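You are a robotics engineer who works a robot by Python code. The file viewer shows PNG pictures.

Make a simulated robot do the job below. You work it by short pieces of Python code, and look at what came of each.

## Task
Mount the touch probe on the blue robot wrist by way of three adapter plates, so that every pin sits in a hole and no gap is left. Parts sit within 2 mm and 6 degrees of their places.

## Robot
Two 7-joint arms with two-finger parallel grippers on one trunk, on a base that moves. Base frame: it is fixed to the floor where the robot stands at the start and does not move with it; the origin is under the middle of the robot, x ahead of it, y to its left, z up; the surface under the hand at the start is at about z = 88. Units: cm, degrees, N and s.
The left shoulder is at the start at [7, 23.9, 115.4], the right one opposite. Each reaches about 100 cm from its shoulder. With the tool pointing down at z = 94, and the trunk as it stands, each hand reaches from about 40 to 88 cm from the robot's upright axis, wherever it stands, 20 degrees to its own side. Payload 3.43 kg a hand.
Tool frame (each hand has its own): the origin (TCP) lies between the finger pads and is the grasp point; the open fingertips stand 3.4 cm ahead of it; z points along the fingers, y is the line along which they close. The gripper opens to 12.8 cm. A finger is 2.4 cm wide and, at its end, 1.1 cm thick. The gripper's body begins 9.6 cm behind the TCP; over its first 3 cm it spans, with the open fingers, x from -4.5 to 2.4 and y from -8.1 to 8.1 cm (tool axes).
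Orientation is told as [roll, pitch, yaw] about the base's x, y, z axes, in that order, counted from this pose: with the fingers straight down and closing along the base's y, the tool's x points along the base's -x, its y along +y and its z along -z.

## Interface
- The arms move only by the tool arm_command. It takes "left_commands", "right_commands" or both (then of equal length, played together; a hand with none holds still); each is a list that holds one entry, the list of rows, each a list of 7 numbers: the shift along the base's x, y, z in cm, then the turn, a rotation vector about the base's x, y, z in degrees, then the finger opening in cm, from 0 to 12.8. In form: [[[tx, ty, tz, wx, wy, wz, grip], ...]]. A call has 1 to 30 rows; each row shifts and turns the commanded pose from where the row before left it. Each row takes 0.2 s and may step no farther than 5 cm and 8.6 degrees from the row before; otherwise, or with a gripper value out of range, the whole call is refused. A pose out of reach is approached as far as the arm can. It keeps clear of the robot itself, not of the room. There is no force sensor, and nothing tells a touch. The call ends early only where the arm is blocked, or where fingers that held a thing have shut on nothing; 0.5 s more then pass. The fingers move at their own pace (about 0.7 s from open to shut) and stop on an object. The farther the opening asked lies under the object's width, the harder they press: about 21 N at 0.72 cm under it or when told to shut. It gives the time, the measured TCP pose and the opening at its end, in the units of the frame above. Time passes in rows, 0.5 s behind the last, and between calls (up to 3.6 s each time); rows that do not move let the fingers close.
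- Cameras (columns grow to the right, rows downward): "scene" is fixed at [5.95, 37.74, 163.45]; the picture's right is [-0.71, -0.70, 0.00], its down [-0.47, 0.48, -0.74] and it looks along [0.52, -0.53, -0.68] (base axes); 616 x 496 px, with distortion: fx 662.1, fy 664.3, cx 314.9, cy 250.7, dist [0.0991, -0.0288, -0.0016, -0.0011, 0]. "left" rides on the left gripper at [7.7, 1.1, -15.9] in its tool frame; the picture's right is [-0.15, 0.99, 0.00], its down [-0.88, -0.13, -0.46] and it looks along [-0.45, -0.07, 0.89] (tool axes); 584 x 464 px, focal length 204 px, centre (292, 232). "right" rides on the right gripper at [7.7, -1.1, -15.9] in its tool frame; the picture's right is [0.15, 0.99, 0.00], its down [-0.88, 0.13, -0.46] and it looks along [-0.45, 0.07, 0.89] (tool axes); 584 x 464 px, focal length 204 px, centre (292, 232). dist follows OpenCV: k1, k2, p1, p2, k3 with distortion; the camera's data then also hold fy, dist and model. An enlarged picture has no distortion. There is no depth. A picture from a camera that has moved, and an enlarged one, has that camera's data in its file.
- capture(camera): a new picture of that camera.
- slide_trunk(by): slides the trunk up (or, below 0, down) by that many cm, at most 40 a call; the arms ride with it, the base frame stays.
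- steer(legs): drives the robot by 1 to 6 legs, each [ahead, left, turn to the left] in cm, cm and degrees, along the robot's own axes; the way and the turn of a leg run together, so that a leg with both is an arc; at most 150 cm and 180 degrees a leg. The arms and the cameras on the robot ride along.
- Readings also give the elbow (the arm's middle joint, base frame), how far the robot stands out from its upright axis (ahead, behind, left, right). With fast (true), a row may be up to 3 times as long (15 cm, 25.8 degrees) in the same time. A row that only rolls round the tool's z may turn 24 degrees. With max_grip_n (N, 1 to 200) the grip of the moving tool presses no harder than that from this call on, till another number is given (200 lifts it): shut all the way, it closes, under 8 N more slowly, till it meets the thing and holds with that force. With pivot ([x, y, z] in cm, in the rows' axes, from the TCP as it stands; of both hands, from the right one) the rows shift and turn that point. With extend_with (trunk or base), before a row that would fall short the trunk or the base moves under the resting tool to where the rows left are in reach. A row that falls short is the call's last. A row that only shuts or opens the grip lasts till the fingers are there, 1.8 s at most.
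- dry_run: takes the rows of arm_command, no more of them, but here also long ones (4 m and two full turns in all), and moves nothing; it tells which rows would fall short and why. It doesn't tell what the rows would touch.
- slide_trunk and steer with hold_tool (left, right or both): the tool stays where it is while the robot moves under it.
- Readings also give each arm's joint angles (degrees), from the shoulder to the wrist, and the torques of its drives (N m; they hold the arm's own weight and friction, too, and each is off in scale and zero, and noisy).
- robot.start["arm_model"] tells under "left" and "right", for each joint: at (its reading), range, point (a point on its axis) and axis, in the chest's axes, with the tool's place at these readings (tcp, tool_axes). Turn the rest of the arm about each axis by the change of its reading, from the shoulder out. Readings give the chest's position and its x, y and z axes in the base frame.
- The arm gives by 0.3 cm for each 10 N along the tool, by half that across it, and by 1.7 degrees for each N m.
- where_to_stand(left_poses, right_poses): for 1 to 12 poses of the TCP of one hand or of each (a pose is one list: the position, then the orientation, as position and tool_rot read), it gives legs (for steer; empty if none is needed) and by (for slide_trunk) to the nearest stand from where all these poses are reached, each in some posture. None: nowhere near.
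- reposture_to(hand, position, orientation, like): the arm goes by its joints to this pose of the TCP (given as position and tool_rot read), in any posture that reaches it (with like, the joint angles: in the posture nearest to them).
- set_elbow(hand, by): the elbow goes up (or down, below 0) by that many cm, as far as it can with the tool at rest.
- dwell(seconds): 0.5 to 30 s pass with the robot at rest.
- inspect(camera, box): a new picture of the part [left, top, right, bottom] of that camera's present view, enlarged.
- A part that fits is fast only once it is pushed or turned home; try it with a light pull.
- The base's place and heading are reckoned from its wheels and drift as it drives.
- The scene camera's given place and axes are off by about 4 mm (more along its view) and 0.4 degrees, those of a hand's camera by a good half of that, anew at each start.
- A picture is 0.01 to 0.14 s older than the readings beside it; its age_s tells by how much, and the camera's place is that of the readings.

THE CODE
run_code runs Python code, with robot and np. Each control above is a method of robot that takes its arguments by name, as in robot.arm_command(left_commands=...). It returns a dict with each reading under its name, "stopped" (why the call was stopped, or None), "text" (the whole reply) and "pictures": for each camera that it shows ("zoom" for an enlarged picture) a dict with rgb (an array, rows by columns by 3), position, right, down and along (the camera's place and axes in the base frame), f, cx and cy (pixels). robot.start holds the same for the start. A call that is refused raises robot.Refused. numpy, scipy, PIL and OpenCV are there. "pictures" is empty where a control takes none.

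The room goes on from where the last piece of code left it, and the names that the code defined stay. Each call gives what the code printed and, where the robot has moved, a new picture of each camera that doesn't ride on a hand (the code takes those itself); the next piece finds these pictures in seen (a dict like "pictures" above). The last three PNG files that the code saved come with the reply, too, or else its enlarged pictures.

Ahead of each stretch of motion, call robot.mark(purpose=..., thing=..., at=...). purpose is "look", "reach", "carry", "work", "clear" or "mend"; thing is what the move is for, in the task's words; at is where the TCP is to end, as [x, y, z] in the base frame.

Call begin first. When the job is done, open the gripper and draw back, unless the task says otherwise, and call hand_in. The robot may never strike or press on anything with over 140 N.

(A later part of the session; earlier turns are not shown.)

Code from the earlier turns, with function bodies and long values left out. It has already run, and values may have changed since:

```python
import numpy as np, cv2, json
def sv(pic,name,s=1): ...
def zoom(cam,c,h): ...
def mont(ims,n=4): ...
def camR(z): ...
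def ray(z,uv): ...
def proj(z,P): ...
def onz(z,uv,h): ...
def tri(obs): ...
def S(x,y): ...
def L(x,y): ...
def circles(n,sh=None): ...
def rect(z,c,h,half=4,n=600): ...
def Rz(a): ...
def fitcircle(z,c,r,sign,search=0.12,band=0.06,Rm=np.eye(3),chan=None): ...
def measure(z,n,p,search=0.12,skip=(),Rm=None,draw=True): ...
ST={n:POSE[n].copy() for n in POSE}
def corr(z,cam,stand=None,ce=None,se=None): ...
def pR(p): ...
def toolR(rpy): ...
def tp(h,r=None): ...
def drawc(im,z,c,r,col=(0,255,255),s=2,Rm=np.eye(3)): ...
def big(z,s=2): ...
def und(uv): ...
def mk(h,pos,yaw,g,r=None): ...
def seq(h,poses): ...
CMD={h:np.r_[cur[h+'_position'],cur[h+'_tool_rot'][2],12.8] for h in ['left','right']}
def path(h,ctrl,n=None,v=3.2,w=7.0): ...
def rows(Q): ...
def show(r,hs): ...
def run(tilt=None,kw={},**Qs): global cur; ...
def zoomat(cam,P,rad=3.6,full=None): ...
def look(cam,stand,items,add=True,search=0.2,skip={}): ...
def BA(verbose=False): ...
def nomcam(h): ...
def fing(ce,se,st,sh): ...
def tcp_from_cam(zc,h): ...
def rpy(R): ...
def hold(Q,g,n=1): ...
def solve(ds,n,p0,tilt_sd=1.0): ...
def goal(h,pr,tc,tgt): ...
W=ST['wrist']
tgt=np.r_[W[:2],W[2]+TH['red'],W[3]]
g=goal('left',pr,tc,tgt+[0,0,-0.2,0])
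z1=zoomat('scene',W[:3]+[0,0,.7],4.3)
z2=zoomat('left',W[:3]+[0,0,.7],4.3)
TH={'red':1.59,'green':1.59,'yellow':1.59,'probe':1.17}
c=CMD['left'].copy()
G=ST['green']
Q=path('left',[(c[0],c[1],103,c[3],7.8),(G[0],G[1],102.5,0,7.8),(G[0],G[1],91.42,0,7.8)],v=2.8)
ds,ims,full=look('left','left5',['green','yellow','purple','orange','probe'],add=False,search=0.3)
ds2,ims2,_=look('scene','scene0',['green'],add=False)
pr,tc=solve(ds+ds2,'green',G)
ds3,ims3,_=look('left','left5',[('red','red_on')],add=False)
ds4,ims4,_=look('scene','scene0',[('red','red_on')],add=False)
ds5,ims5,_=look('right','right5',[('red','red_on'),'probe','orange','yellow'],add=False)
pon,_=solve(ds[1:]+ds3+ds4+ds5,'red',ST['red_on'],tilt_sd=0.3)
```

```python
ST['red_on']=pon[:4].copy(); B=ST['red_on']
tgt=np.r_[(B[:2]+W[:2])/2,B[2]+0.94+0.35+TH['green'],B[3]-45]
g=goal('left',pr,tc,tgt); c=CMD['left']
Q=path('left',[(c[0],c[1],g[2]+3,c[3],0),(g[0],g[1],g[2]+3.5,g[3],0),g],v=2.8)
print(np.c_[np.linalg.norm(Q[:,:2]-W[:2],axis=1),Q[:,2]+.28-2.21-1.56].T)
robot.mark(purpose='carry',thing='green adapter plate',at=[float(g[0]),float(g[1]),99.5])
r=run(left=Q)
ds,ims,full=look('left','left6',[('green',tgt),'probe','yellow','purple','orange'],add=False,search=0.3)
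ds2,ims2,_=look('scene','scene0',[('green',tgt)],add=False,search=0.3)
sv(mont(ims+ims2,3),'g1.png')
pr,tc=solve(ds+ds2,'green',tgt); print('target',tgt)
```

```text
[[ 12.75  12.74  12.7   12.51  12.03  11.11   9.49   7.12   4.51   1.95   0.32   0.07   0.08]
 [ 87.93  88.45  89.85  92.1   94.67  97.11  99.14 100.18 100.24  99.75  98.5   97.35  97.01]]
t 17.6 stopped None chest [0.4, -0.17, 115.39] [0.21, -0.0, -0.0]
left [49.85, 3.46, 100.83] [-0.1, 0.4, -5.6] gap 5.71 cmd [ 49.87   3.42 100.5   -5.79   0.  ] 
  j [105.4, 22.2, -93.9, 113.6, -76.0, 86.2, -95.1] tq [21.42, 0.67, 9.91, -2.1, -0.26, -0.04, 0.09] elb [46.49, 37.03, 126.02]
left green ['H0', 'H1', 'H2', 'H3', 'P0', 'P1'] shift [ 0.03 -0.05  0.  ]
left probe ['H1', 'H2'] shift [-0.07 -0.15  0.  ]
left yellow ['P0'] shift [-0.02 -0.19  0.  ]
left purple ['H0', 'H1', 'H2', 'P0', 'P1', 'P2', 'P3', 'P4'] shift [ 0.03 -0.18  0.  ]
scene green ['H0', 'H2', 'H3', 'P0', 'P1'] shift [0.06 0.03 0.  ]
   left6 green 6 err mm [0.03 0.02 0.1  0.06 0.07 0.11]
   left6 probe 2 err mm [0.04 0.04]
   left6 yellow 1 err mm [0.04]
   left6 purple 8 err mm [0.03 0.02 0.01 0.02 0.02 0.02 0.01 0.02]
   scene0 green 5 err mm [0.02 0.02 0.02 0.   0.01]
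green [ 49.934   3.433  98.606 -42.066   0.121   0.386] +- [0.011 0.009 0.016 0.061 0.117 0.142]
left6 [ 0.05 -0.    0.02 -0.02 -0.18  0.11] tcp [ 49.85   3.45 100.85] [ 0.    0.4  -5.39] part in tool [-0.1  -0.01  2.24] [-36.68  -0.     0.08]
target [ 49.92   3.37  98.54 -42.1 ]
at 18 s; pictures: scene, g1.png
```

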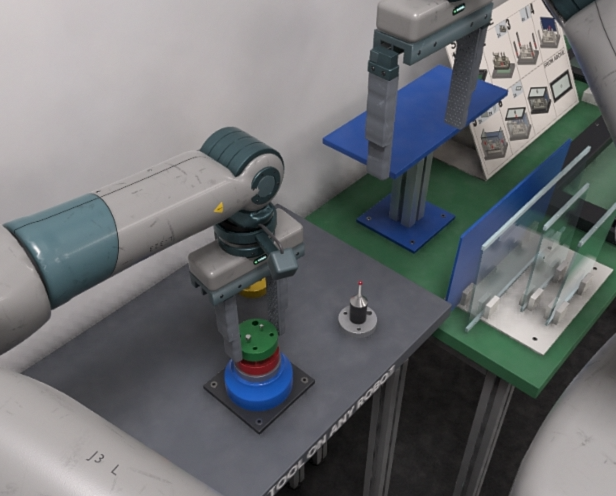

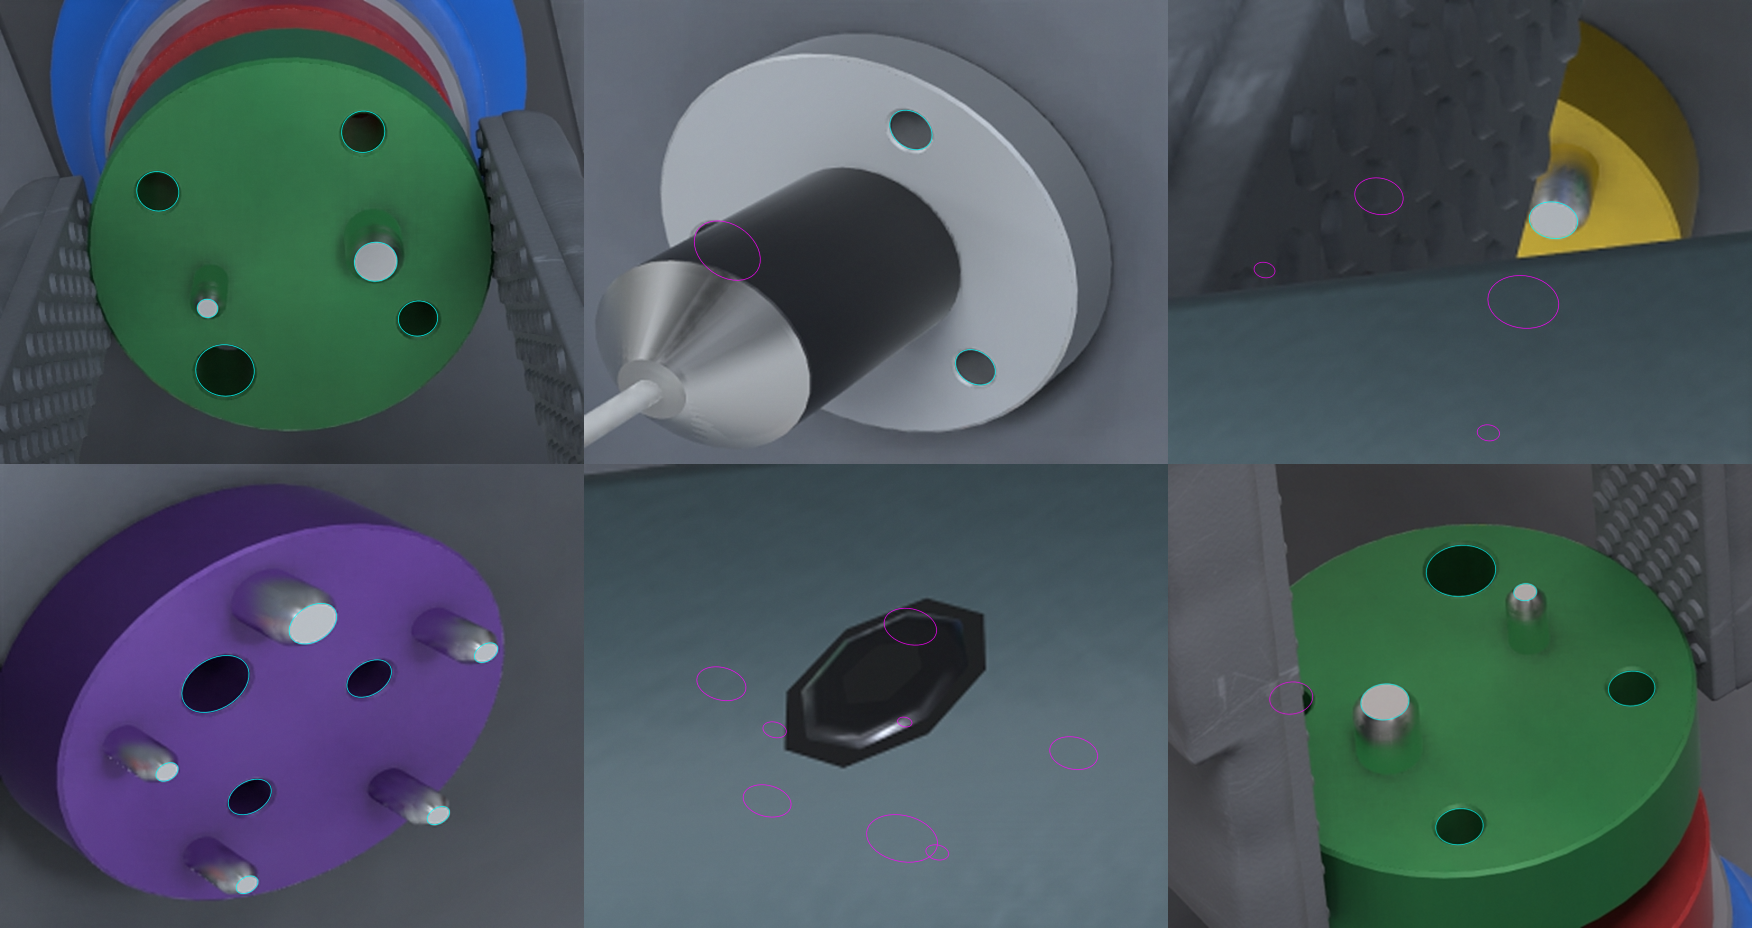

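```python
tgt[2]=B[2]+TH['green']
g=goal('left',pr,tc,tgt+[0,0,-0.18,0])
robot.mark(purpose='work',thing='green adapter plate',at=[float(g[0]),float(g[1]),99.5])
m=g.copy(); m[2]=CMD['left'][2]-0.3
r=run(left=path('left',[m,g],n=7))
ds,ims,full=look('left','left7',[('green',tgt),'probe','yellow','purple'],add=False,search=0.3)
ds2,ims2,_=look('scene','scene0',[('green',tgt)],add=False,search=0.3)
pr,tc=solve(ds+ds2,'green',tgt); print('target',tgt)
z1=zoomat('scene',B[:3]+[0,0,.7],4.3); z2=zoomat('left',B[:3]+[0,0,.7],4.3)
sv(np.hstack([z1['rgb'][:464],z2['rgb']]),'g2.png',1.5)
```

```text
t 19.0 stopped None chest [0.37, -0.16, 115.41] [0.21, -0.0, -0.0]
left [49.7, 3.45, 99.54] [-0.1, 0.3, -5.6] gap 5.71 cmd [49.86  3.35 98.96 -5.83  0.  ] 
  j [104.2, 22.2, -94.6, 114.0, -77.6, 85.5, -94.6] tq [18.92, -0.21, 8.37, -1.82, -0.02, -0.28, -0.01] elb [46.7, 36.94, 125.53]
left green ['H0', 'H1', 'H2', 'H3', 'P0', 'P1'] shift [-0.07 -0.05  0.  ]
left probe ['H1', 'H2'] shift [-0.07 -0.09  0.  ]
left purple ['H0', 'H1', 'H2', 'P0', 'P1', 'P2', 'P3', 'P4'] shift [-0.   -0.14  0.  ]
scene green ['H0', 'H2', 'H3', 'P0', 'P1'] shift [-0.01  0.05  0.  ]
   left7 green 6 err mm [0.07 0.05 0.13 0.09 0.07 0.11]
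   left7 probe 2 err mm [0.03 0.02]
   left7 purple 8 err mm [0.03 0.01 0.   0.   0.02 0.01 0.02 0.01]
   scene0 green 5 err mm [0.04 0.04 0.01 0.01 0.02]
green [ 49.909   3.421  97.26  -42.11    0.096   0.098] +- [0.014 0.012 0.022 0.07  0.123 0.154]
left7 [ 0.09  0.05 -0.01 -0.08 -0.06  0.11] tcp [49.83  3.44 99.49] [-0.02  0.25 -5.4 ] part in tool [-0.09 -0.01  2.23] [-36.71  -0.14   0.1 ]
target [ 49.92   3.37  97.25 -42.1 ]
at 19 s; pictures: scene, g2.png
```

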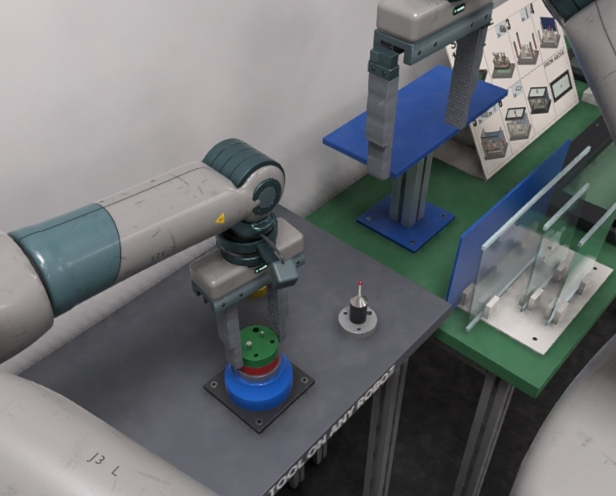

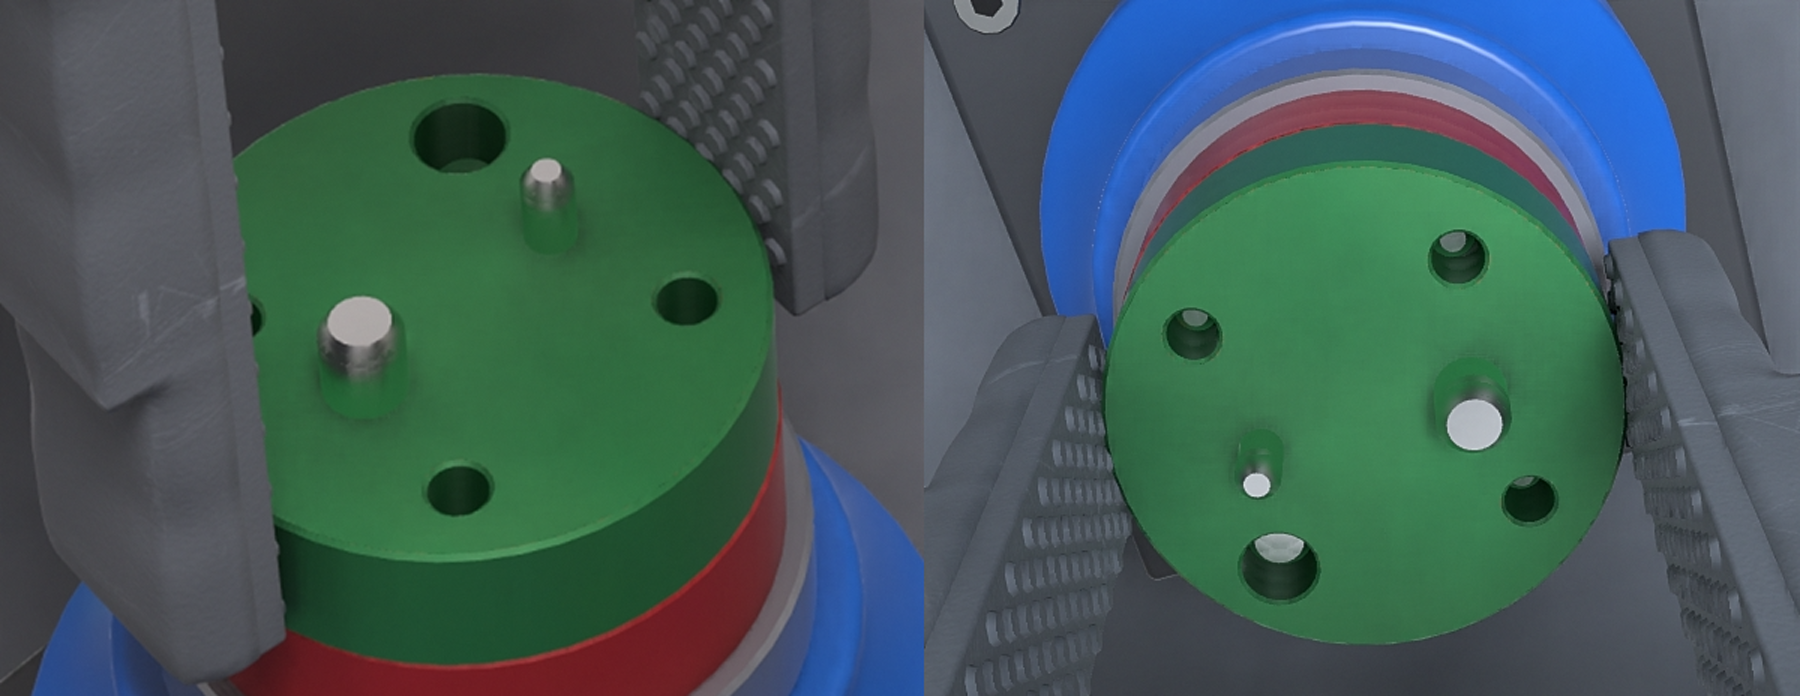

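```python
ST['green_on']=pr[:4].copy()
c=CMD['left'].copy(); Y=ST['yellow']
robot.mark(purpose='clear',thing='green adapter plate',at=[54,28,109])
Q0=hold(c[None],7.8); CMD['left']=Q0[-1].copy()
Q=np.vstack([Q0,path('left',[(c[0],c[1],104.5,c[3],7.8),(c[0],c[1],108,c[3],7.8),(54,28,109,0,7.8)])[1:]])
r=run(left=Q)
robot.mark(purpose='reach',thing='yellow adapter plate',at=[float(Y[0]),float(Y[1]),91.7])
x,y=Y[0]+0.1,Y[1]
r=run(right=path('right',[(x,y,106,-32,7.8),(x,y,96,-32,7.8),(x,y,91.5,-32,7.8)]))
ds,ims,full=look('right','right8',['yellow','orange','probe','purple'],add=False,search=0.3)
ds2,ims2,_=look('scene','scene0',['yellow'],add=False)
pr,tc=solve(ds+ds2,'yellow',Y)
ds3,ims3,fl=look('left','left8',[('green','green_on'),'probe','purple','orange'],add=False,search=0.3); ds4,ims4,_=look('scene','scene0',[('green','green_on')],add=False)
pon,_=solve(ds3+ds4,'green',ST['green_on'],tilt_sd=0.3)
sv(mont(ims[:1]+ims2+ims3[:1]+ims4+[full['rgb'],fl['rgb']],3),'y1.png')
```

```text
t 23.3 stopped None chest [0.36, 0.15, 115.38] [0.21, -0.0, -0.0]
left [53.89, 28.1, 109.15] [0.1, -0.3, 0.1] gap 7.82 cmd [ 54.   28.  109.    0.    7.8] 
  j [112.0, 51.0, -91.5, 110.2, -71.9, 99.5, -119.4] tq [17.61, -4.75, 9.24, -2.38, -0.29, -0.03, 0.07] elb [34.23, 55.33, 126.24]
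t 27.7 stopped None chest [0.44, 0.03, 115.35] [0.21, -0.0, -0.0]
right [65.11, -8.88, 91.62] [0.0, 0.1, -31.9] gap 7.9 cmd [ 65.28  -8.97  91.5  -32.     7.8 ] 
  j [97.4, 23.1, -101.5, 89.0, -83.1, 81.3, -83.3] tq [27.89, -1.4, 9.74, -0.54, -0.04, -0.08, 0.1] elb [47.03, -37.69, 120.16]
right yellow ['H0', 'H1', 'P0', 'P1', 'P2'] shift [-0.13 -0.07  0.  ]
right probe ['H1', 'H2'] shift [-0.16 -0.08  0.  ]
out of view purple
scene yellow ['H0', 'H1', 'P0', 'P1', 'P2'] shift [-0.01 -0.    0.  ]
   right8 yellow 5 err mm [0.04 0.01 0.01 0.02 0.01]
   right8 probe 2 err mm [0.02 0.01]
   scene0 yellow 5 err mm [0.   0.01 0.01 0.01 0.02]
yellow [65.18  -8.983 89.479 27.705  0.06   0.031] +- [0.016 0.013 0.02  0.071 0.131 0.115]
right8 [ 0.08  0.04  0.04  0.13 -0.08 -0.01] tcp [65.11 -8.81 91.74] [  0.16  -0.11 -31.98] part in tool [-0.14 -0.11  2.26] [59.68  0.17 -0.13]
left green ['H0', 'H1', 'H2', 'H3', 'P0'] shift [-0.02 -0.04  0.  ]
left probe ['H1', 'H2'] shift [-0.06 -0.04  0.  ]
left purple ['H0', 'H1', 'H2', 'P0', 'P1', 'P2', 'P3', 'P4'] shift [ 0.04 -0.03  0.  ]
left orange ['H0', 'H1', 'H2', 'H3', 'P0', 'P1', 'P2', 'P3'] shift [-0.02 -0.13  0.  ]
scene green ['H0', 'H1', 'H2', 'H3', 'P0'] shift [-0. -0.  0.]
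   left8 green 5 err mm [0.03 0.   0.01 0.02 0.02]
   left8 probe 2 err mm [0.03 0.04]
   left8 purple 8 err mm [0.08 0.05 0.05 0.04 0.02 0.01 0.02 0.04]
   left8 orange 8 err mm [0.02 0.05 0.01 0.09 0.03 0.02 0.03 0.12]
   scene0 green 5 err mm [0.03 0.02 0.02 0.03 0.03]
green [ 49.921   3.408  97.244 -42.12   -0.025   0.01 ] +- [0.008 0.007 0.013 0.054 0.079 0.091]
left8 [-0.   -0.    0.05 -0.07 -0.04  0.11] tcp [ 53.98  28.04 109.18] [-0.07 -0.19  0.16] part in tool [  4.17 -24.61  11.96] [-42.28   0.2    0.05]
at 28 s; pictures: scene, y1.png
```

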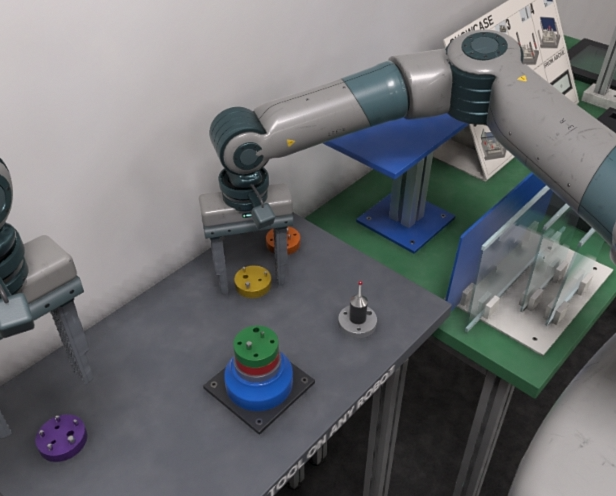

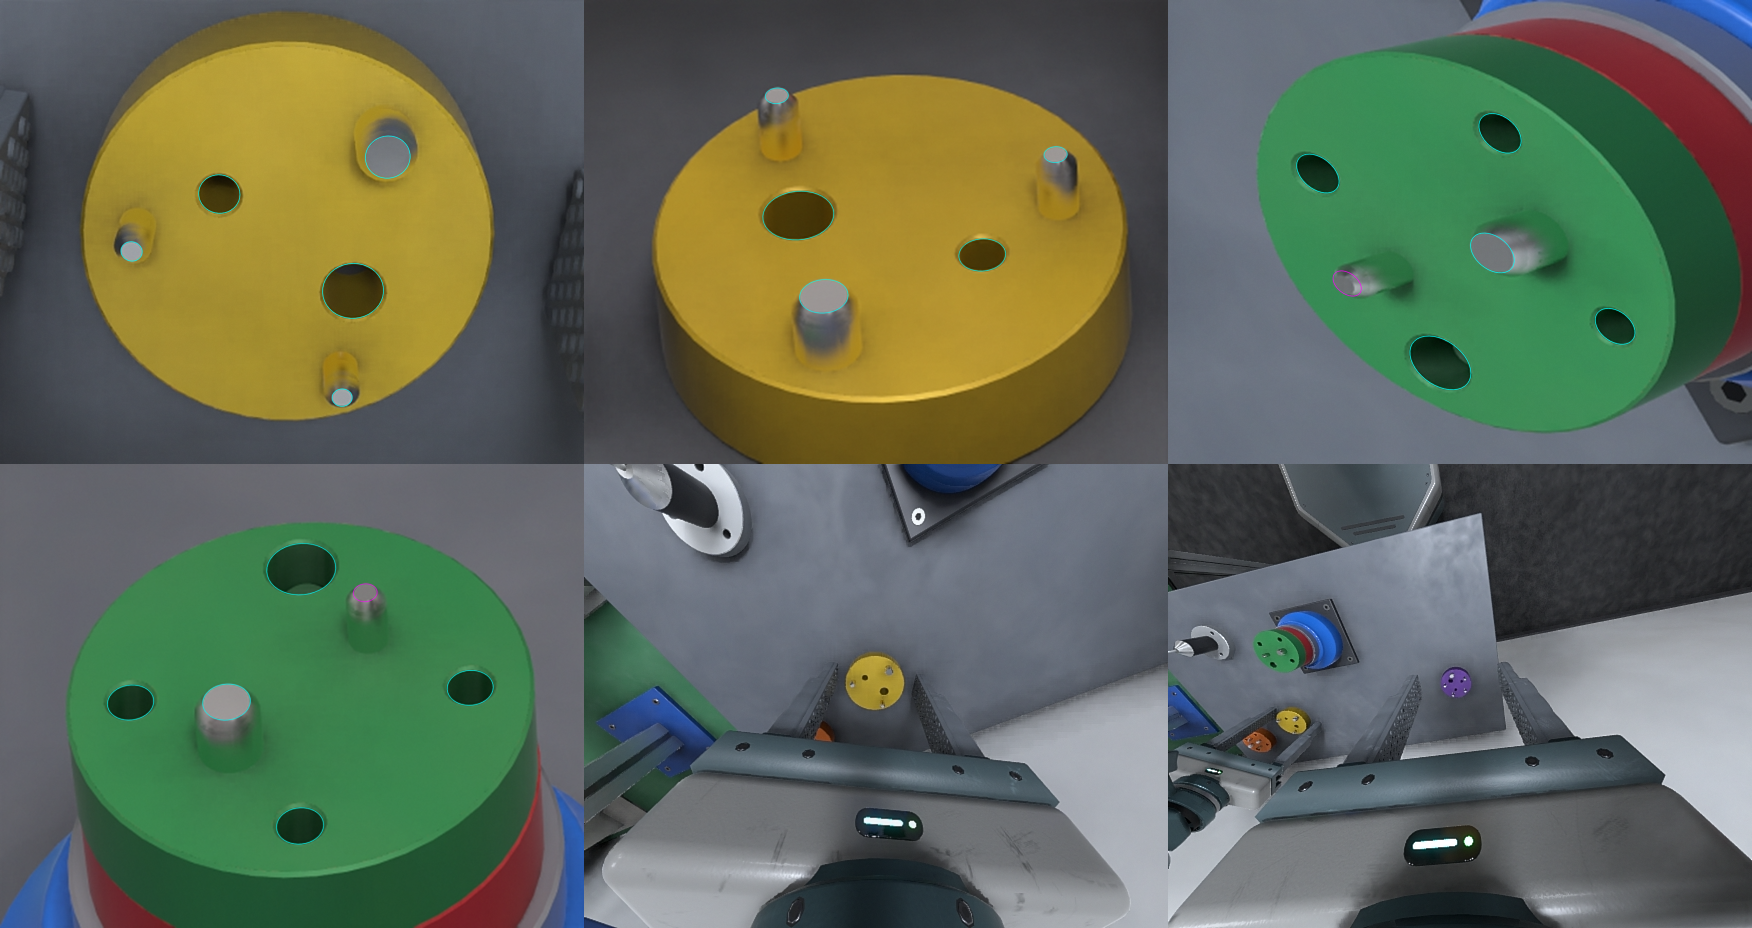

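```python
ST['green_on']=pon[:4].copy()
c=CMD['right'].copy()
r=run(right=hold(c[None],0))
ds,ims,full=look('right','right9',['yellow','probe'],add=False,search=0.3)
ds2,ims2,_=look('scene','scene0',['yellow'],add=False)
ds3,ims3,fl=look('left','left9',['yellow','probe','purple','orange',('green','green_on')],add=False,search=0.3)
pr,tc=solve(ds+ds2+ds3,'yellow',Y)
sv(mont(ims[:1]+ims2+ims3[:1],3),'y2.png')
```

```text
t 28.7 stopped None chest [0.44, 0.03, 115.35] [0.21, -0.0, -0.0]
right [65.16, -8.93, 91.65] [-0.1, 0.2, -31.9] gap 5.74 cmd [ 65.28  -8.97  91.5  -32.     0.  ] 
  j [97.5, 23.0, -101.5, 88.8, -83.0, 81.5, -83.5] tq [26.8, -1.3, 10.1, -0.85, -0.15, -0.14, 0.21] elb [47.03, -37.69, 120.16]
right yellow ['H0', 'H1', 'P0', 'P1', 'P2'] shift [-0.08  0.    0.  ]
right probe ['H1', 'H2'] shift [-0.12 -0.06  0.  ]
scene yellow ['H0', 'H1', 'P0', 'P1', 'P2'] shift [0.09 0.07 0.  ]
left yellow ['H0', 'H1', 'P0', 'P1', 'P2'] shift [ 0.08 -0.03  0.  ]
left probe ['H1', 'H2'] shift [-0.06 -0.03  0.  ]
left purple ['H0', 'H1', 'H2', 'P0', 'P1', 'P2', 'P3', 'P4'] shift [ 0.04 -0.02  0.  ]
left orange ['H0', 'H1', 'P0', 'P1', 'P2'] shift [-0.02 -0.13  0.  ]
left green ['H0', 'H1', 'H2', 'H3', 'P0'] shift [-0.03 -0.04  0.  ]
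   right9 yellow 5 err mm [0.04 0.04 0.01 0.02 0.03]
   right9 probe 2 err mm [0.01 0.01]
   scene0 yellow 5 err mm [0.03 0.03 0.01 0.02 0.01]
   left9 yellow 5 err mm [0.02 0.02 0.01 0.05 0.03]
   left9 probe 2 err mm [0.04 0.06]
   left9 purple 8 err mm [0.08 0.06 0.04 0.04 0.01 0.   0.02 0.04]
   left9 orange 5 err mm [0.03 0.03 0.05 0.04 0.02]
   left9 green 5 err mm [0.03 0.01 0.02 0.02 0.03]
yellow [65.276 -8.913 89.489 27.636 -0.18   0.171] +- [0.005 0.005 0.006 0.054 0.083 0.083]
left9 [-0.01  0.    0.05 -0.08 -0.03  0.1 ] tcp [ 53.99  28.04 109.18] [-0.07 -0.19  0.15] part in tool [-11.13 -36.95  19.78] [27.48  0.36 -0.11]
right9 [ 0.11  0.08 -0.03  0.14 -0.04 -0.02] tcp [65.15 -8.86 91.79] [  0.07  -0.06 -31.99] part in tool [-0.13  0.02  2.3 ] [59.62  0.11 -0.31]
at 29 s; pictures: scene, y2.png
```

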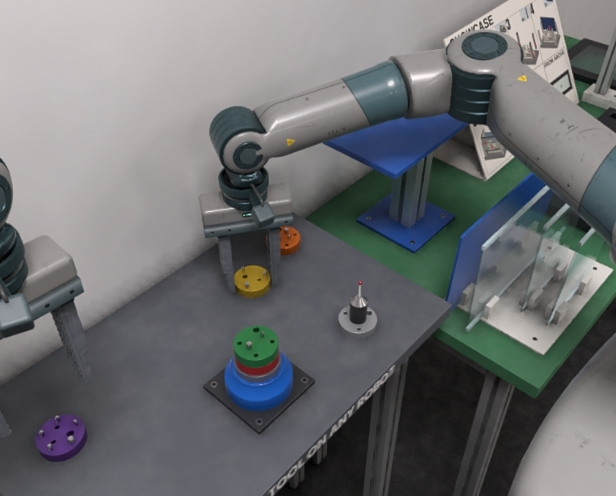

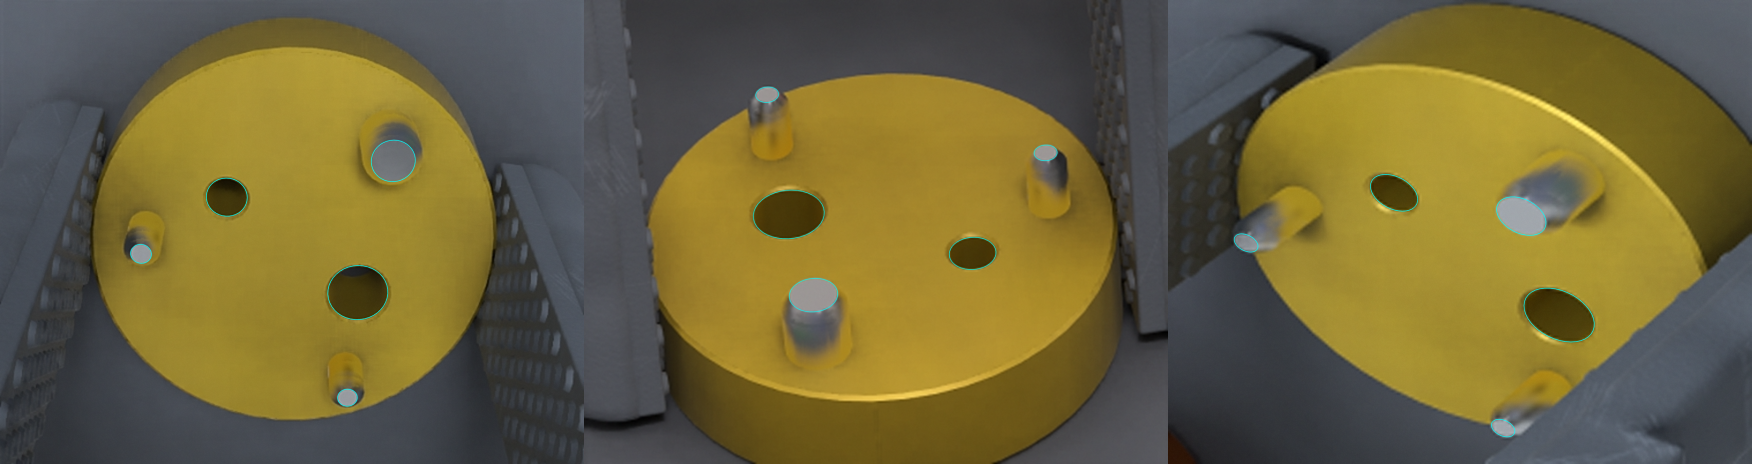

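```python
B=ST['green_on']
tgt=np.r_[B[0],B[1]-0.015,B[2]+0.94+0.35+TH['yellow'],B[3]+135]
g=goal('right',pr,tc,tgt); c=CMD['right']
Q=path('right',[(c[0],c[1],g[2]+2.5,c[3]+12,0),(g[0],g[1],g[2]+3.5,g[3],0),g],v=2.8)
print(np.c_[np.linalg.norm(Q[:,:2]-W[:2],axis=1),Q[:,2]+.28-2.3-1.56,Q[:,3]].T)
robot.mark(purpose='carry',thing='yellow adapter plate',at=[float(g[0]),float(g[1]),101.1])
r=run(right=Q)
ds,ims,full=look('right','right10',[('yellow',tgt),'probe','purple','orange'],add=False,search=0.3)
ds2,ims2,_=look('scene','scene0',[('yellow',tgt)],add=False,search=0.3)
ds3,ims3,fl=look('left','left10',[('yellow',tgt),'probe','purple','orange'],add=False,search=0.3)
sv(mont(ims[:1]+ims2+ims3[:1],3),'y3.png')
pr,tc=solve(ds+ds2+ds3,'yellow',tgt); print('target',tgt)
```

```text
[[ 19.7   19.69  19.64  19.4   18.82  17.79  16.2   14.22  12.03   9.69   7.28   4.87   2.47   0.69   0.2    0.18]
 [ 87.92  88.44  89.84  92.1   94.65  97.05  99.11 100.5  101.27 101.57 101.62 101.49 101.02  99.99  98.9   98.56]
 [-32.   -31.51 -30.09 -27.4  -23.51 -18.56 -12.41  -5.86   0.69   7.24  13.79  20.34  26.89  31.75  33.17  33.24]]
t 32.1 stopped None chest [0.44, 0.07, 115.37] [0.21, -0.0, -0.0]
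right [49.71, 3.25, 102.23] [0.0, 0.2, 33.5] gap 5.74 cmd [ 49.95   3.19 102.14  33.24   0.  ] 
  j [104.5, 13.4, -90.3, 107.0, -75.8, 88.7, -120.1] tq [24.17, -0.65, 10.22, -1.13, -0.17, -0.2, 0.16] elb [48.18, -30.72, 126.18]
right yellow ['H0', 'H1', 'P0', 'P1', 'P2'] shift [-0.17 -0.05  0.  ]
right probe ['H1', 'H2'] shift [-0.08  0.11  0.  ]
right orange ['H0', 'H1', 'H2', 'H3', 'P0', 'P1', 'P2', 'P3'] shift [-0.16  0.15  0.  ]
scene yellow ['H1', 'P0'] shift [-0.11 -0.1  -0.  ]
left yellow ['H0', 'H1', 'P2'] shift [-0.12 -0.14  0.  ]
left probe ['H2'] shift [-0.08 -0.04  0.  ]
left purple ['H0', 'H1', 'H2', 'P0', 'P1', 'P2', 'P3', 'P4'] shift [ 0.04 -0.02  0.  ]
left orange ['H0', 'H1', 'H2', 'H3', 'P0', 'P1', 'P2', 'P3'] shift [-0.03 -0.14  0.  ]
   right10 yellow 5 err mm [0.03 0.02 0.02 0.01 0.03]
   right10 probe 2 err mm [0.04 0.02]
   right10 orange 8 err mm [0.01 0.04 0.02 0.02 0.02 0.13 0.02 0.  ]
   scene0 yellow 2 err mm [0.03 0.04]
   left10 yellow 3 err mm [0.09 0.04 0.04]
   left10 probe 1 err mm [0.14]
   left10 purple 8 err mm [0.1  0.06 0.05 0.02 0.02 0.02 0.01 0.02]
   left10 orange 8 err mm [0.03 0.05 0.   0.06 0.   0.01 0.02 0.07]
yellow [ 49.836   3.279 100.09   93.043  -0.332  -0.021] +- [0.005 0.005 0.009 0.063 0.098 0.138]
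left10 [-0.02 -0.02  0.05 -0.05 -0.05  0.11] tcp [ 54.    28.02 109.18] [-0.06 -0.21  0.16] part in tool [  4.27 -24.72   9.1 ] [92.88  0.19 -0.27]
right10 [-0.08 -0.02 -0.06  0.09  0.08  0.03] tcp [ 49.75   3.19 102.37] [ 0.1   0.01 33.43] part in tool [-0.12  0.02  2.28] [59.61  0.15 -0.39]
target [ 49.92   3.39 100.12  92.88]
at 32 s; pictures: scene, y3.png
```

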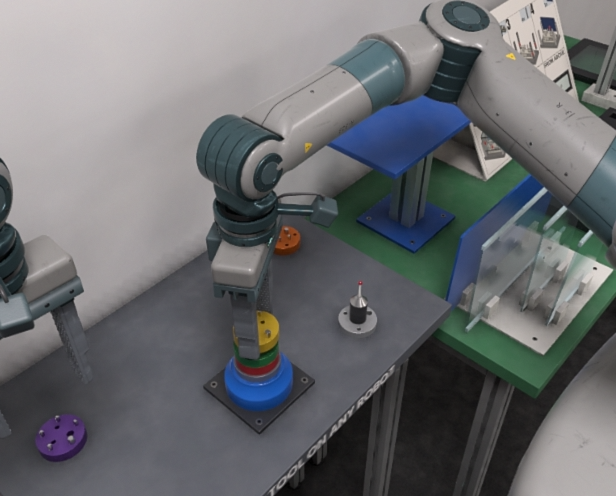

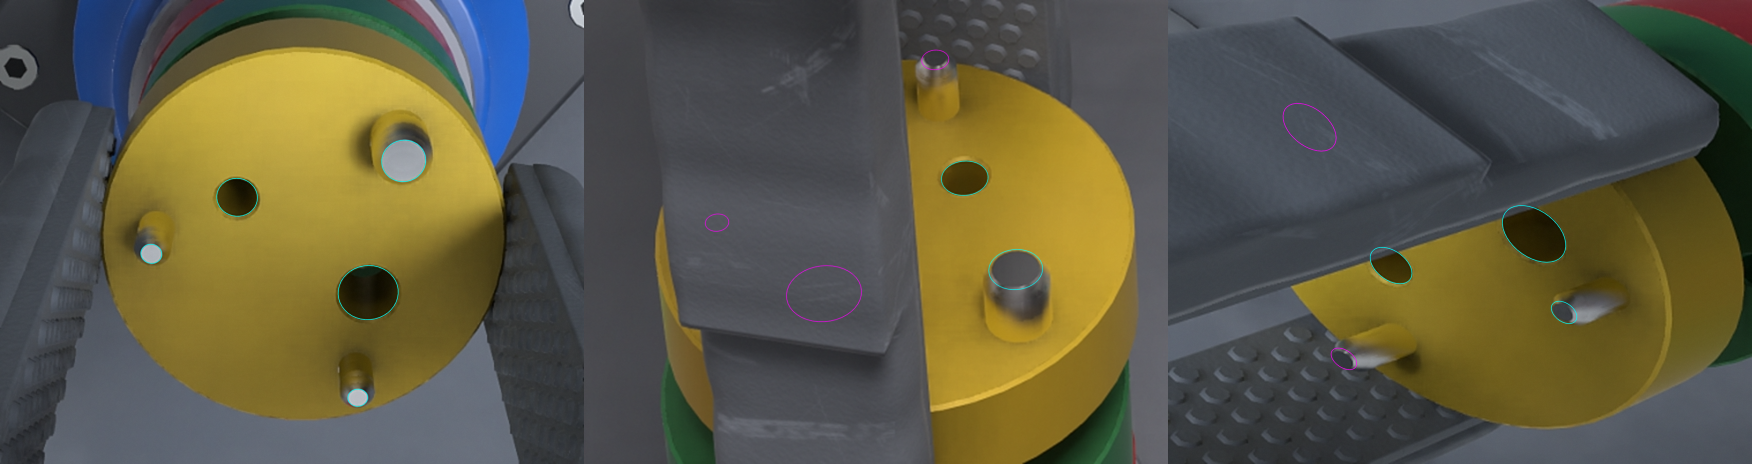

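```python
tgt[2]-=0.24
g=goal('right',pr,tc,tgt)
r=run(right=path('right',[g],n=2))
ds,ims,full=look('right','right11',[('yellow',tgt),'probe','orange'],add=False,search=0.3)
ds2,ims2,_=look('scene','scene0',[('yellow',tgt)],add=False,search=0.3)
ds3,ims3,fl=look('left','left11',[('yellow',tgt),'probe','purple','orange'],add=False,search=0.3)
pr,tc=solve(ds+ds2+ds3,'yellow',tgt); print('target',tgt)
sv(mont(ims[:1]+ims2+ims3[:1],3),'y4.png')
```

```text
t 32.8 stopped None chest [0.52, 0.16, 115.37] [0.21, -0.0, -0.0]
right [49.96, 3.38, 101.93] [0.2, 0.2, 33.1] gap 5.74 cmd [ 50.04   3.3  101.93  33.08   0.  ] 
  j [104.3, 13.2, -90.5, 106.7, -75.9, 88.6, -119.8] tq [23.62, -0.29, 9.72, -1.59, -0.19, -0.19, 0.12] elb [48.13, -30.7, 126.11]
right yellow ['H0', 'H1', 'P0', 'P1', 'P2'] shift [-0.07  0.09  0.  ]
right probe ['H1', 'H2'] shift [-0.14  0.07  0.  ]
right orange ['H0', 'H1', 'H2', 'H3', 'P0', 'P1', 'P2', 'P3'] shift [-0.17  0.08  0.  ]
scene yellow ['H1', 'P0'] shift [0.02 0.07 0.  ]
left yellow ['H0', 'P2'] shift [0.02 0.02 0.  ]
left probe ['H2'] shift [-0.06 -0.04  0.  ]
left purple ['H0', 'H1', 'H2', 'P0', 'P1', 'P2', 'P3', 'P4'] shift [ 0.05 -0.03  0.  ]
left orange ['H0', 'H1', 'H2', 'H3', 'P0', 'P1', 'P2', 'P3'] shift [-0.02 -0.14  0.  ]
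   right11 yellow 5 err mm [0.04 0.04 0.03 0.03 0.03]
   right11 probe 2 err mm [0.06 0.05]
   right11 orange 8 err mm [0.01 0.04 0.02 0.   0.01 0.02 0.01 0.03]
   scene0 yellow 2 err mm [0.02 0.04]
   left11 yellow 2 err mm [0.16 0.03]
   left11 probe 1 err mm [0.05]
   left11 purple 8 err mm [0.08 0.05 0.04 0.04 0.02 0.01 0.03 0.03]
   left11 orange 8 err mm [0.04 0.04 0.02 0.09 0.02 0.07 0.03 0.05]
yellow [49.975  3.437 99.845 92.501 -0.368 -0.   ] +- [0.006 0.005 0.009 0.071 0.146 0.142]
left11 [ 0.01 -0.    0.06 -0.07 -0.02  0.11] tcp [ 54.    28.08 109.16] [-0.1  -0.19  0.16] part in tool [  4.12 -24.61   9.35] [92.34  0.19 -0.27]
right11 [-0.1   0.03  0.02  0.05  0.06  0.05] tcp [ 49.89   3.35 102.13] [ 0.06  0.13 32.93] part in tool [-0.13  0.02  2.29] [59.57  0.07 -0.37]
target [49.92  3.39 99.88 92.88]
at 33 s; pictures: scene, y4.png
```

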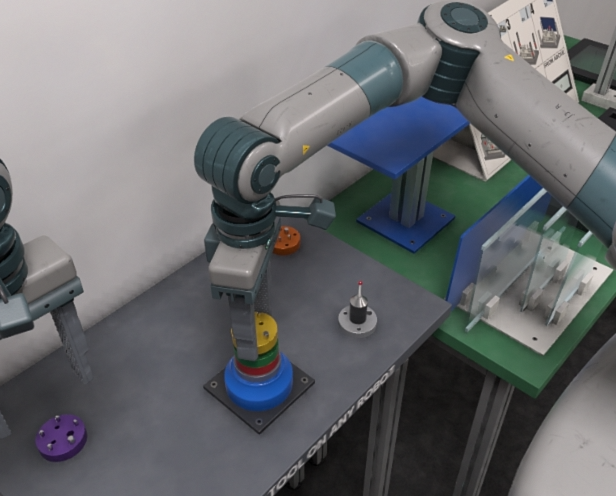

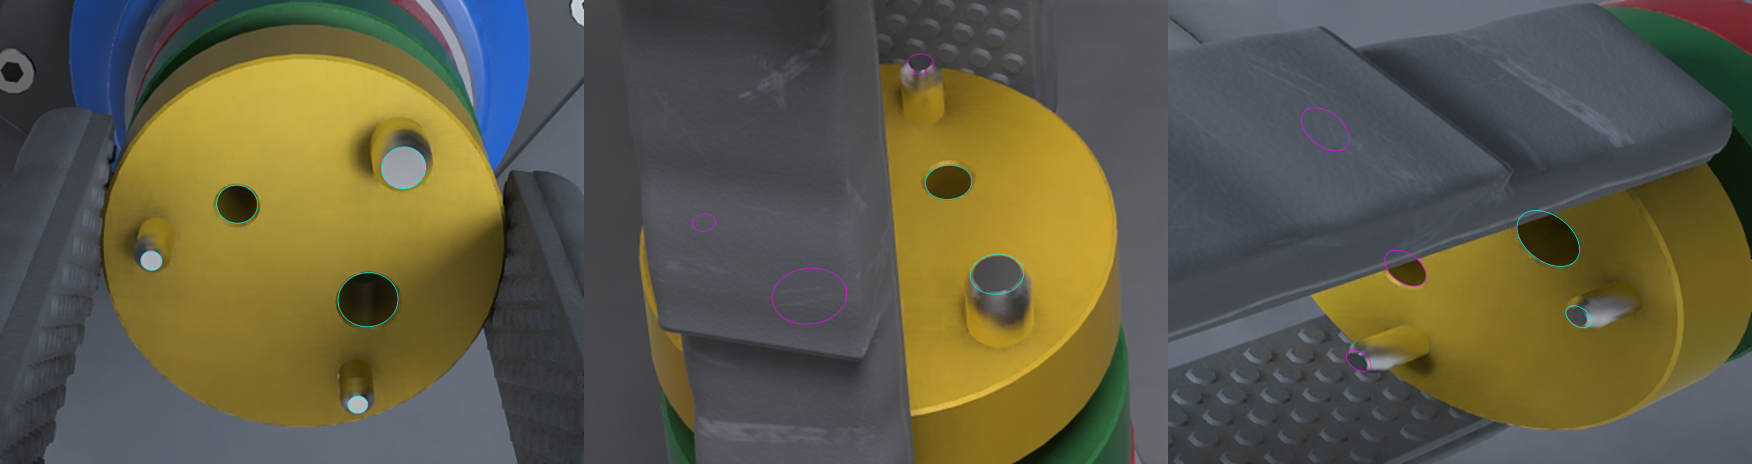

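```python
tgt[2]=B[2]+TH['yellow']
g=goal('right',pr,tc,tgt+[0,0,-0.18,0]); c=CMD['right']
g[[0,1,3]]=c[[0,1,3]]+0.7*(g-c)[[0,1,3]]
robot.mark(purpose='work',thing='yellow adapter plate',at=[49.85,3.3,101.1])
m=g.copy(); m[2]=c[2]-0.3
r=run(right=path('right',[m,g],n=6))
ds,ims,full=look('right','right12',[('yellow',tgt),'probe','orange'],add=False,search=0.3)
ds2,ims2,_=look('scene','scene0',[('yellow',tgt)],add=False,search=0.3)
ds3,ims3,fl=look('left','left12',[('yellow',tgt),'probe','purple','orange'],add=False,search=0.3)
pr,tc=solve(ds+ds2+ds3,'yellow',tgt); print('target',tgt)
z1=zoomat('scene',B[:3]+[0,0,.7],4.3); z2=zoomat('right',B[:3]+[0,0,.7],4.3)
sv(np.hstack([z1['rgb'][:464],z2['rgb']]),'y5.png',1.5)
```

```text
t 34.0 stopped None chest [0.51, 0.16, 115.38] [0.21, -0.0, -0.0]
right [49.87, 3.44, 100.97] [0.2, 0.1, 33.5] gap 5.74 cmd [ 50.     3.27 100.74  33.35   0.  ] 
  j [103.4, 13.3, -91.0, 107.2, -77.0, 88.0, -119.9] tq [22.63, -0.31, 9.24, -0.63, 0.09, 0.06, 0.15] elb [48.22, -30.77, 125.19]
right yellow ['H0', 'H1', 'P0', 'P1', 'P2'] shift [0.09 0.29 0.  ]
right probe ['H1', 'H2'] shift [0.02 0.24 0.  ]
right orange ['H0', 'H1', 'H2', 'H3', 'P0', 'P1', 'P2', 'P3'] shift [-0.01  0.29  0.  ]
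scene yellow ['H1', 'P0'] shift [0.04 0.02 0.  ]
left yellow ['H0', 'H1', 'P2'] shift [ 0.   -0.05  0.  ]
left probe ['H2'] shift [-0.07 -0.04  0.  ]
left purple ['H0', 'H1', 'H2', 'P0', 'P1', 'P2', 'P3', 'P4'] shift [ 0.04 -0.02  0.  ]
left orange ['H0', 'H1', 'H2', 'H3', 'P0', 'P1', 'P2', 'P3'] shift [-0.03 -0.14  0.  ]
   right12 yellow 5 err mm [0.13 0.12 0.04 0.03 0.07]
   right12 probe 2 err mm [0.05 0.05]
   right12 orange 8 err mm [0.01 0.02 0.01 0.01 0.01 0.01 0.01 0.02]
   scene0 yellow 2 err mm [0.05 0.04]
   left12 yellow 3 err mm [0.13 0.03 0.02]
   left12 probe 1 err mm [0.07]
   left12 purple 8 err mm [0.09 0.05 0.04 0.04 0.01 0.01 0.01 0.03]
   left12 orange 8 err mm [0.03 0.04 0.02 0.08 0.01 0.04 0.03 0.03]
yellow [49.956  3.421 98.847 93.022 -0.421 -0.047] +- [0.006 0.006 0.01  0.069 0.109 0.157]
left12 [ 0.    0.    0.06 -0.07 -0.03  0.11] tcp [ 53.99  28.07 109.17] [-0.09 -0.2   0.16] part in tool [  4.13 -24.62  10.35] [92.87  0.15 -0.33]
right12 [-0.09 -0.21 -0.03  0.05  0.19  0.05] tcp [ 49.87   3.34 101.14] [ 0.1   0.03 33.44] part in tool [-0.12  0.02  2.29] [59.59  0.16 -0.47]
target [49.92  3.39 98.83 92.88]
at 34 s; pictures: scene, y5.png
```

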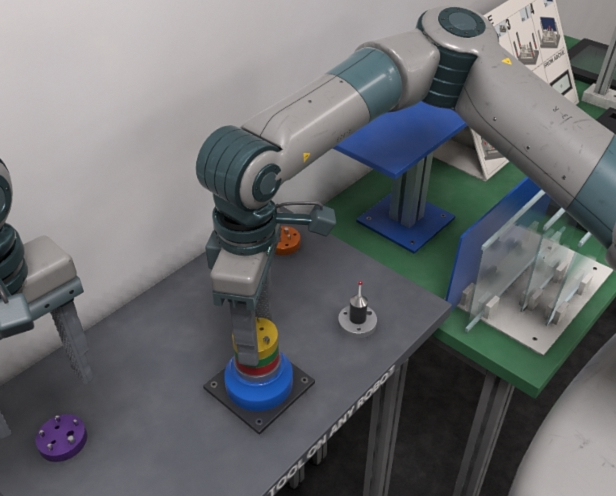

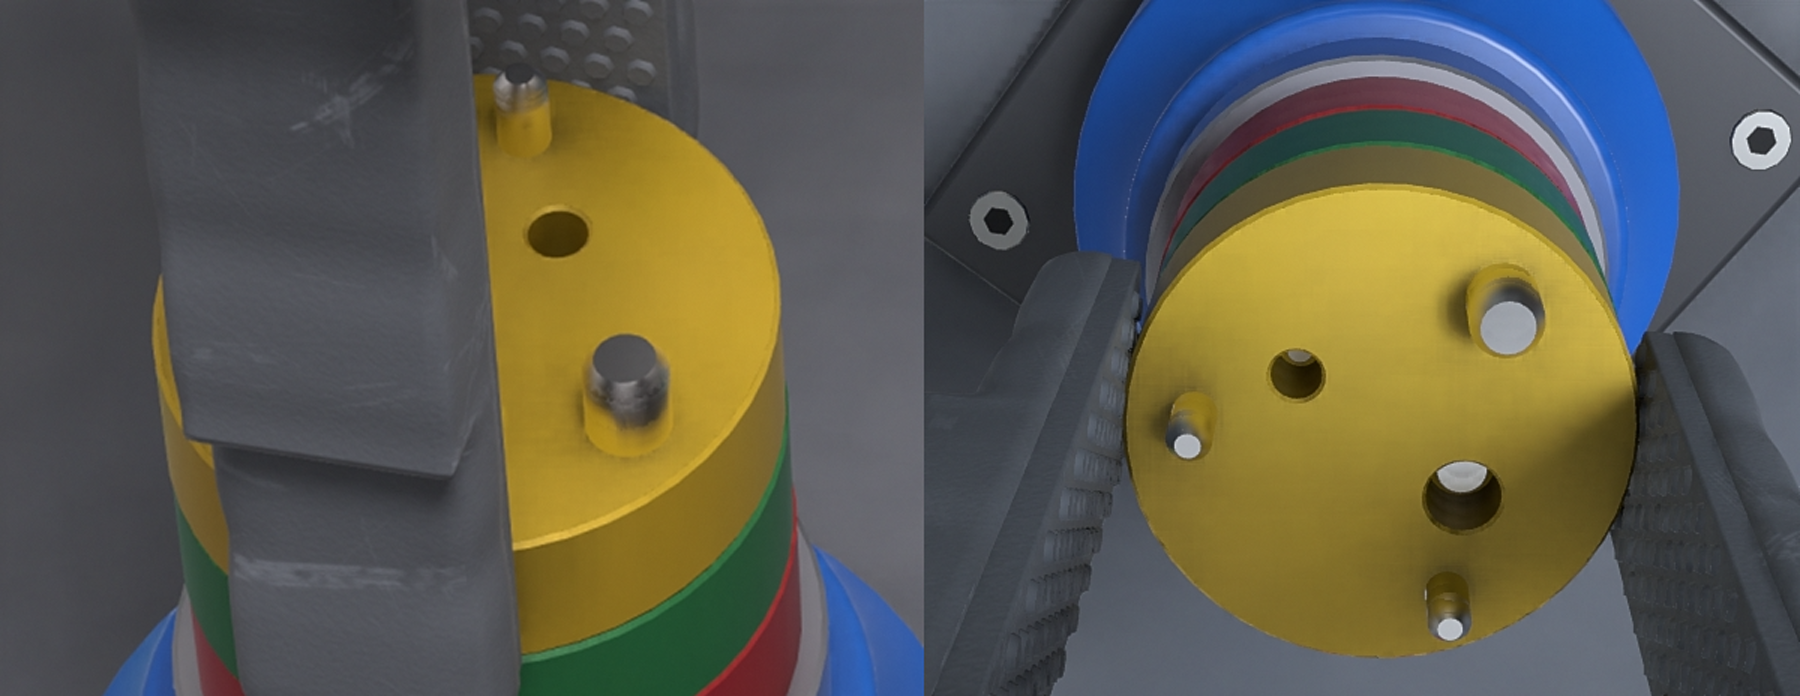

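```python
ST['yellow_on']=pr[:4].copy()
c=CMD['right'].copy(); P=ST['probe']
robot.mark(purpose='clear',thing='yellow adapter plate',at=[49.9,3.3,101.1])
r=run(right=hold(c[None],7.8))
x,y=P[0]+0.13,P[1]-0.04
robot.mark(purpose='reach',thing='touch probe',at=[float(P[0]),float(P[1]),93.0])
Q=path('right',[(c[0],c[1],103.5,c[3],7.8),(c[0],c[1],106.5,c[3],7.8),(x,y,106.5,36,6),(x,y,99,36,5.5),(x,y,92.8,36,5.5)],v=2.8)
r=run(right=Q)
ds,ims,full=look('right','right13',['probe','orange',('yellow','yellow_on')],add=False,search=0.3)
ds3,ims3,fl=look('left','left13',[('yellow','yellow_on'),'purple','orange'],add=False,search=0.3); ds4,ims4,_=look('scene','scene0',[('yellow','yellow_on'),'probe'],add=False)
pon,_=solve(ds3+ds4[:1],'yellow',ST['yellow_on'],tilt_sd=0.3); ST['yellow_on']=pon[:4].copy()
pr,tc=solve(ds+ds4[1:],'probe',P,tilt_sd=0.1)
sv(mont(ims+ims3[:1]+ims4+[full['rgb'],fl['rgb']],4),'p1.png')
```

```text
t 34.8 stopped None chest [0.54, 0.17, 115.36] [0.21, -0.0, -0.0]
right [49.86, 3.57, 100.7] [0.2, 0.2, 33.4] gap 7.83 cmd [ 50.     3.27 100.74  33.35   7.8 ] 
  j [103.2, 13.3, -91.1, 107.1, -77.2, 87.9, -119.9] tq [24.29, -0.94, 9.54, -0.4, -0.01, 0.05, 0.09] elb [47.98, -30.7, 124.96]
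t 38.4 stopped None chest [0.35, 0.11, 115.34] [0.21, -0.0, -0.0]
right [47.66, -14.69, 92.84] [-0.2, 0.0, 36.2] gap 5.61 cmd [ 47.98 -14.72  92.8   36.     5.5 ] 
  j [95.1, 38.6, -94.0, 126.1, -87.5, 87.1, -128.9] tq [20.74, -1.51, 8.92, 0.79, -0.15, -0.2, 0.1] elb [42.22, -48.2, 118.29]
right probe ['H2'] shift [-0.03  0.09  0.  ]
left yellow ['H0', 'H1', 'P1', 'P2'] shift [-0.04 -0.06  0.  ]
left purple ['H0', 'H1', 'H2', 'P0', 'P1', 'P2', 'P3', 'P4'] shift [ 0.05 -0.02  0.  ]
left orange ['H0', 'H1', 'H2', 'H3', 'P0', 'P1', 'P2', 'P3'] shift [-0.03 -0.12  0.  ]
scene yellow ['H0', 'H1', 'P0', 'P1', 'P2'] shift [-0.02 -0.01  0.  ]
scene probe ['H0', 'H1'] shift [-0.02  0.01  0.  ]
   left13 yellow 4 err mm [0.04 0.03 0.19 0.07]
   left13 purple 8 err mm [0.07 0.03 0.04 0.02 0.04 0.02 0.   0.02]
   left13 orange 8 err mm [0.05 0.05 0.01 0.1  0.04 0.15 0.03 0.04]
   scene0 yellow 5 err mm [0.04 0.03 0.03 0.04 0.02]
yellow [49.928  3.423 98.863 93.039  0.089  0.072] +- [0.013 0.011 0.019 0.073 0.099 0.134]
left13 [-0.03 -0.04  0.03 -0.02 -0.07  0.1 ] tcp [ 53.96  27.99 109.2 ] [-0.03 -0.26  0.16] part in tool [  4.15 -24.55  10.33] [92.88  0.33  0.12]
   right13 probe 1 err mm [0.]
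   scene0 probe 2 err mm [0.01 0.01]
probe [  47.792  -14.613   89.14  -104.514   -0.002    0.002] +- [0.042 0.052 0.073 0.174 0.1   0.1  ]
right13 [ 0.01 -0.   -0.   -0.   -0.01 -0.  ] tcp [ 47.72 -14.67  93.03] [-0.04  0.01 36.06] part in tool [-0.09  0.    3.89] [-140.57   -0.01    0.04]
at 38 s; pictures: scene
```

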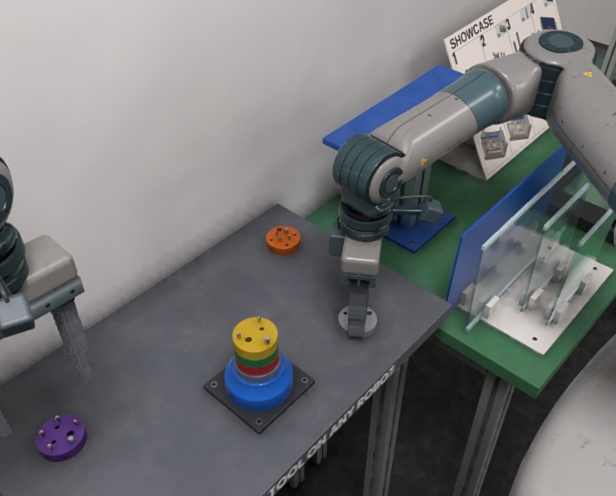

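```python
zpre=ds[0]['z']; zpre_s=ds4[1]['z']
r=run(right=hold(CMD['right'].copy()[None],0))
ds,ims,full=look('right','right14',['probe','orange'],add=False,search=0.3)
ds2,ims2,_=look('scene','scene0',['probe'],add=False)
ds3,ims3,fl=look('left','left14',['probe','purple','orange',('yellow','yellow_on')],add=False,search=0.3)
pr,tc=solve(ds+ds2+ds3,'probe',P,tilt_sd=0.2)
sv(mont(ims+ims2+ims3[:1]+[full['rgb'],zpre['rgb']],3),'p2.png')
```

```text
t 39.4 stopped None chest [0.35, 0.11, 115.34] [0.21, -0.0, -0.0]
right [47.64, -14.68, 92.84] [-0.2, 0.1, 36.1] gap 2.54 cmd [ 47.98 -14.72  92.8   36.     0.  ] 
  j [95.1, 38.6, -93.9, 126.1, -87.5, 87.1, -128.9] tq [20.82, -2.43, 8.77, -0.27, 0.03, -0.12, 0.06] elb [42.05, -48.07, 118.12]
right probe ['H0'] shift [-0.06  0.09  0.  ]
scene probe ['H0', 'H1'] shift [-0.02  0.02  0.  ]
left probe ['H1'] shift [-0.06 -0.04  0.  ]
left purple ['H0', 'H1', 'H2', 'P0', 'P1', 'P2', 'P3', 'P4'] shift [ 0.05 -0.02  0.  ]
left orange ['H0', 'H1', 'H2', 'H3', 'P0', 'P1', 'P2', 'P3'] shift [-0.02 -0.14  0.  ]
left yellow ['H0', 'H1', 'P1', 'P2'] shift [-0.01 -0.05  0.  ]
   right14 probe 1 err mm [0.]
   scene0 probe 2 err mm [0.04 0.04]
   left14 probe 1 err mm [0.02]
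   left14 purple 8 err mm [0.07 0.02 0.05 0.02 0.04 0.03 0.01 0.02]
   left14 orange 8 err mm [0.02 0.06 0.01 0.06 0.02 0.03 0.09 0.29]
   left14 yellow 4 err mm [0.06 0.02 0.17 0.13]
probe [  47.845  -14.671   89.039 -104.597   -0.053    0.052] +- [0.005 0.013 0.013 0.225 0.203 0.203]
left14 [-0.03 -0.04  0.03 -0.03 -0.07  0.1 ] tcp [ 53.96  27.99 109.2 ] [-0.02 -0.24  0.17] part in tool [  6.33 -42.63  20.15] [-104.77    0.3    -0.03]
right14 [-0.06 -0.02 -0.01 -0.03  0.09  0.01] tcp [ 47.75 -14.75  93.02] [-0.13  0.1  36.01] part in tool [-0.13  0.01  3.98] [-140.61   -0.03    0.12]
at 39 s; pictures: scene, p2.png
```

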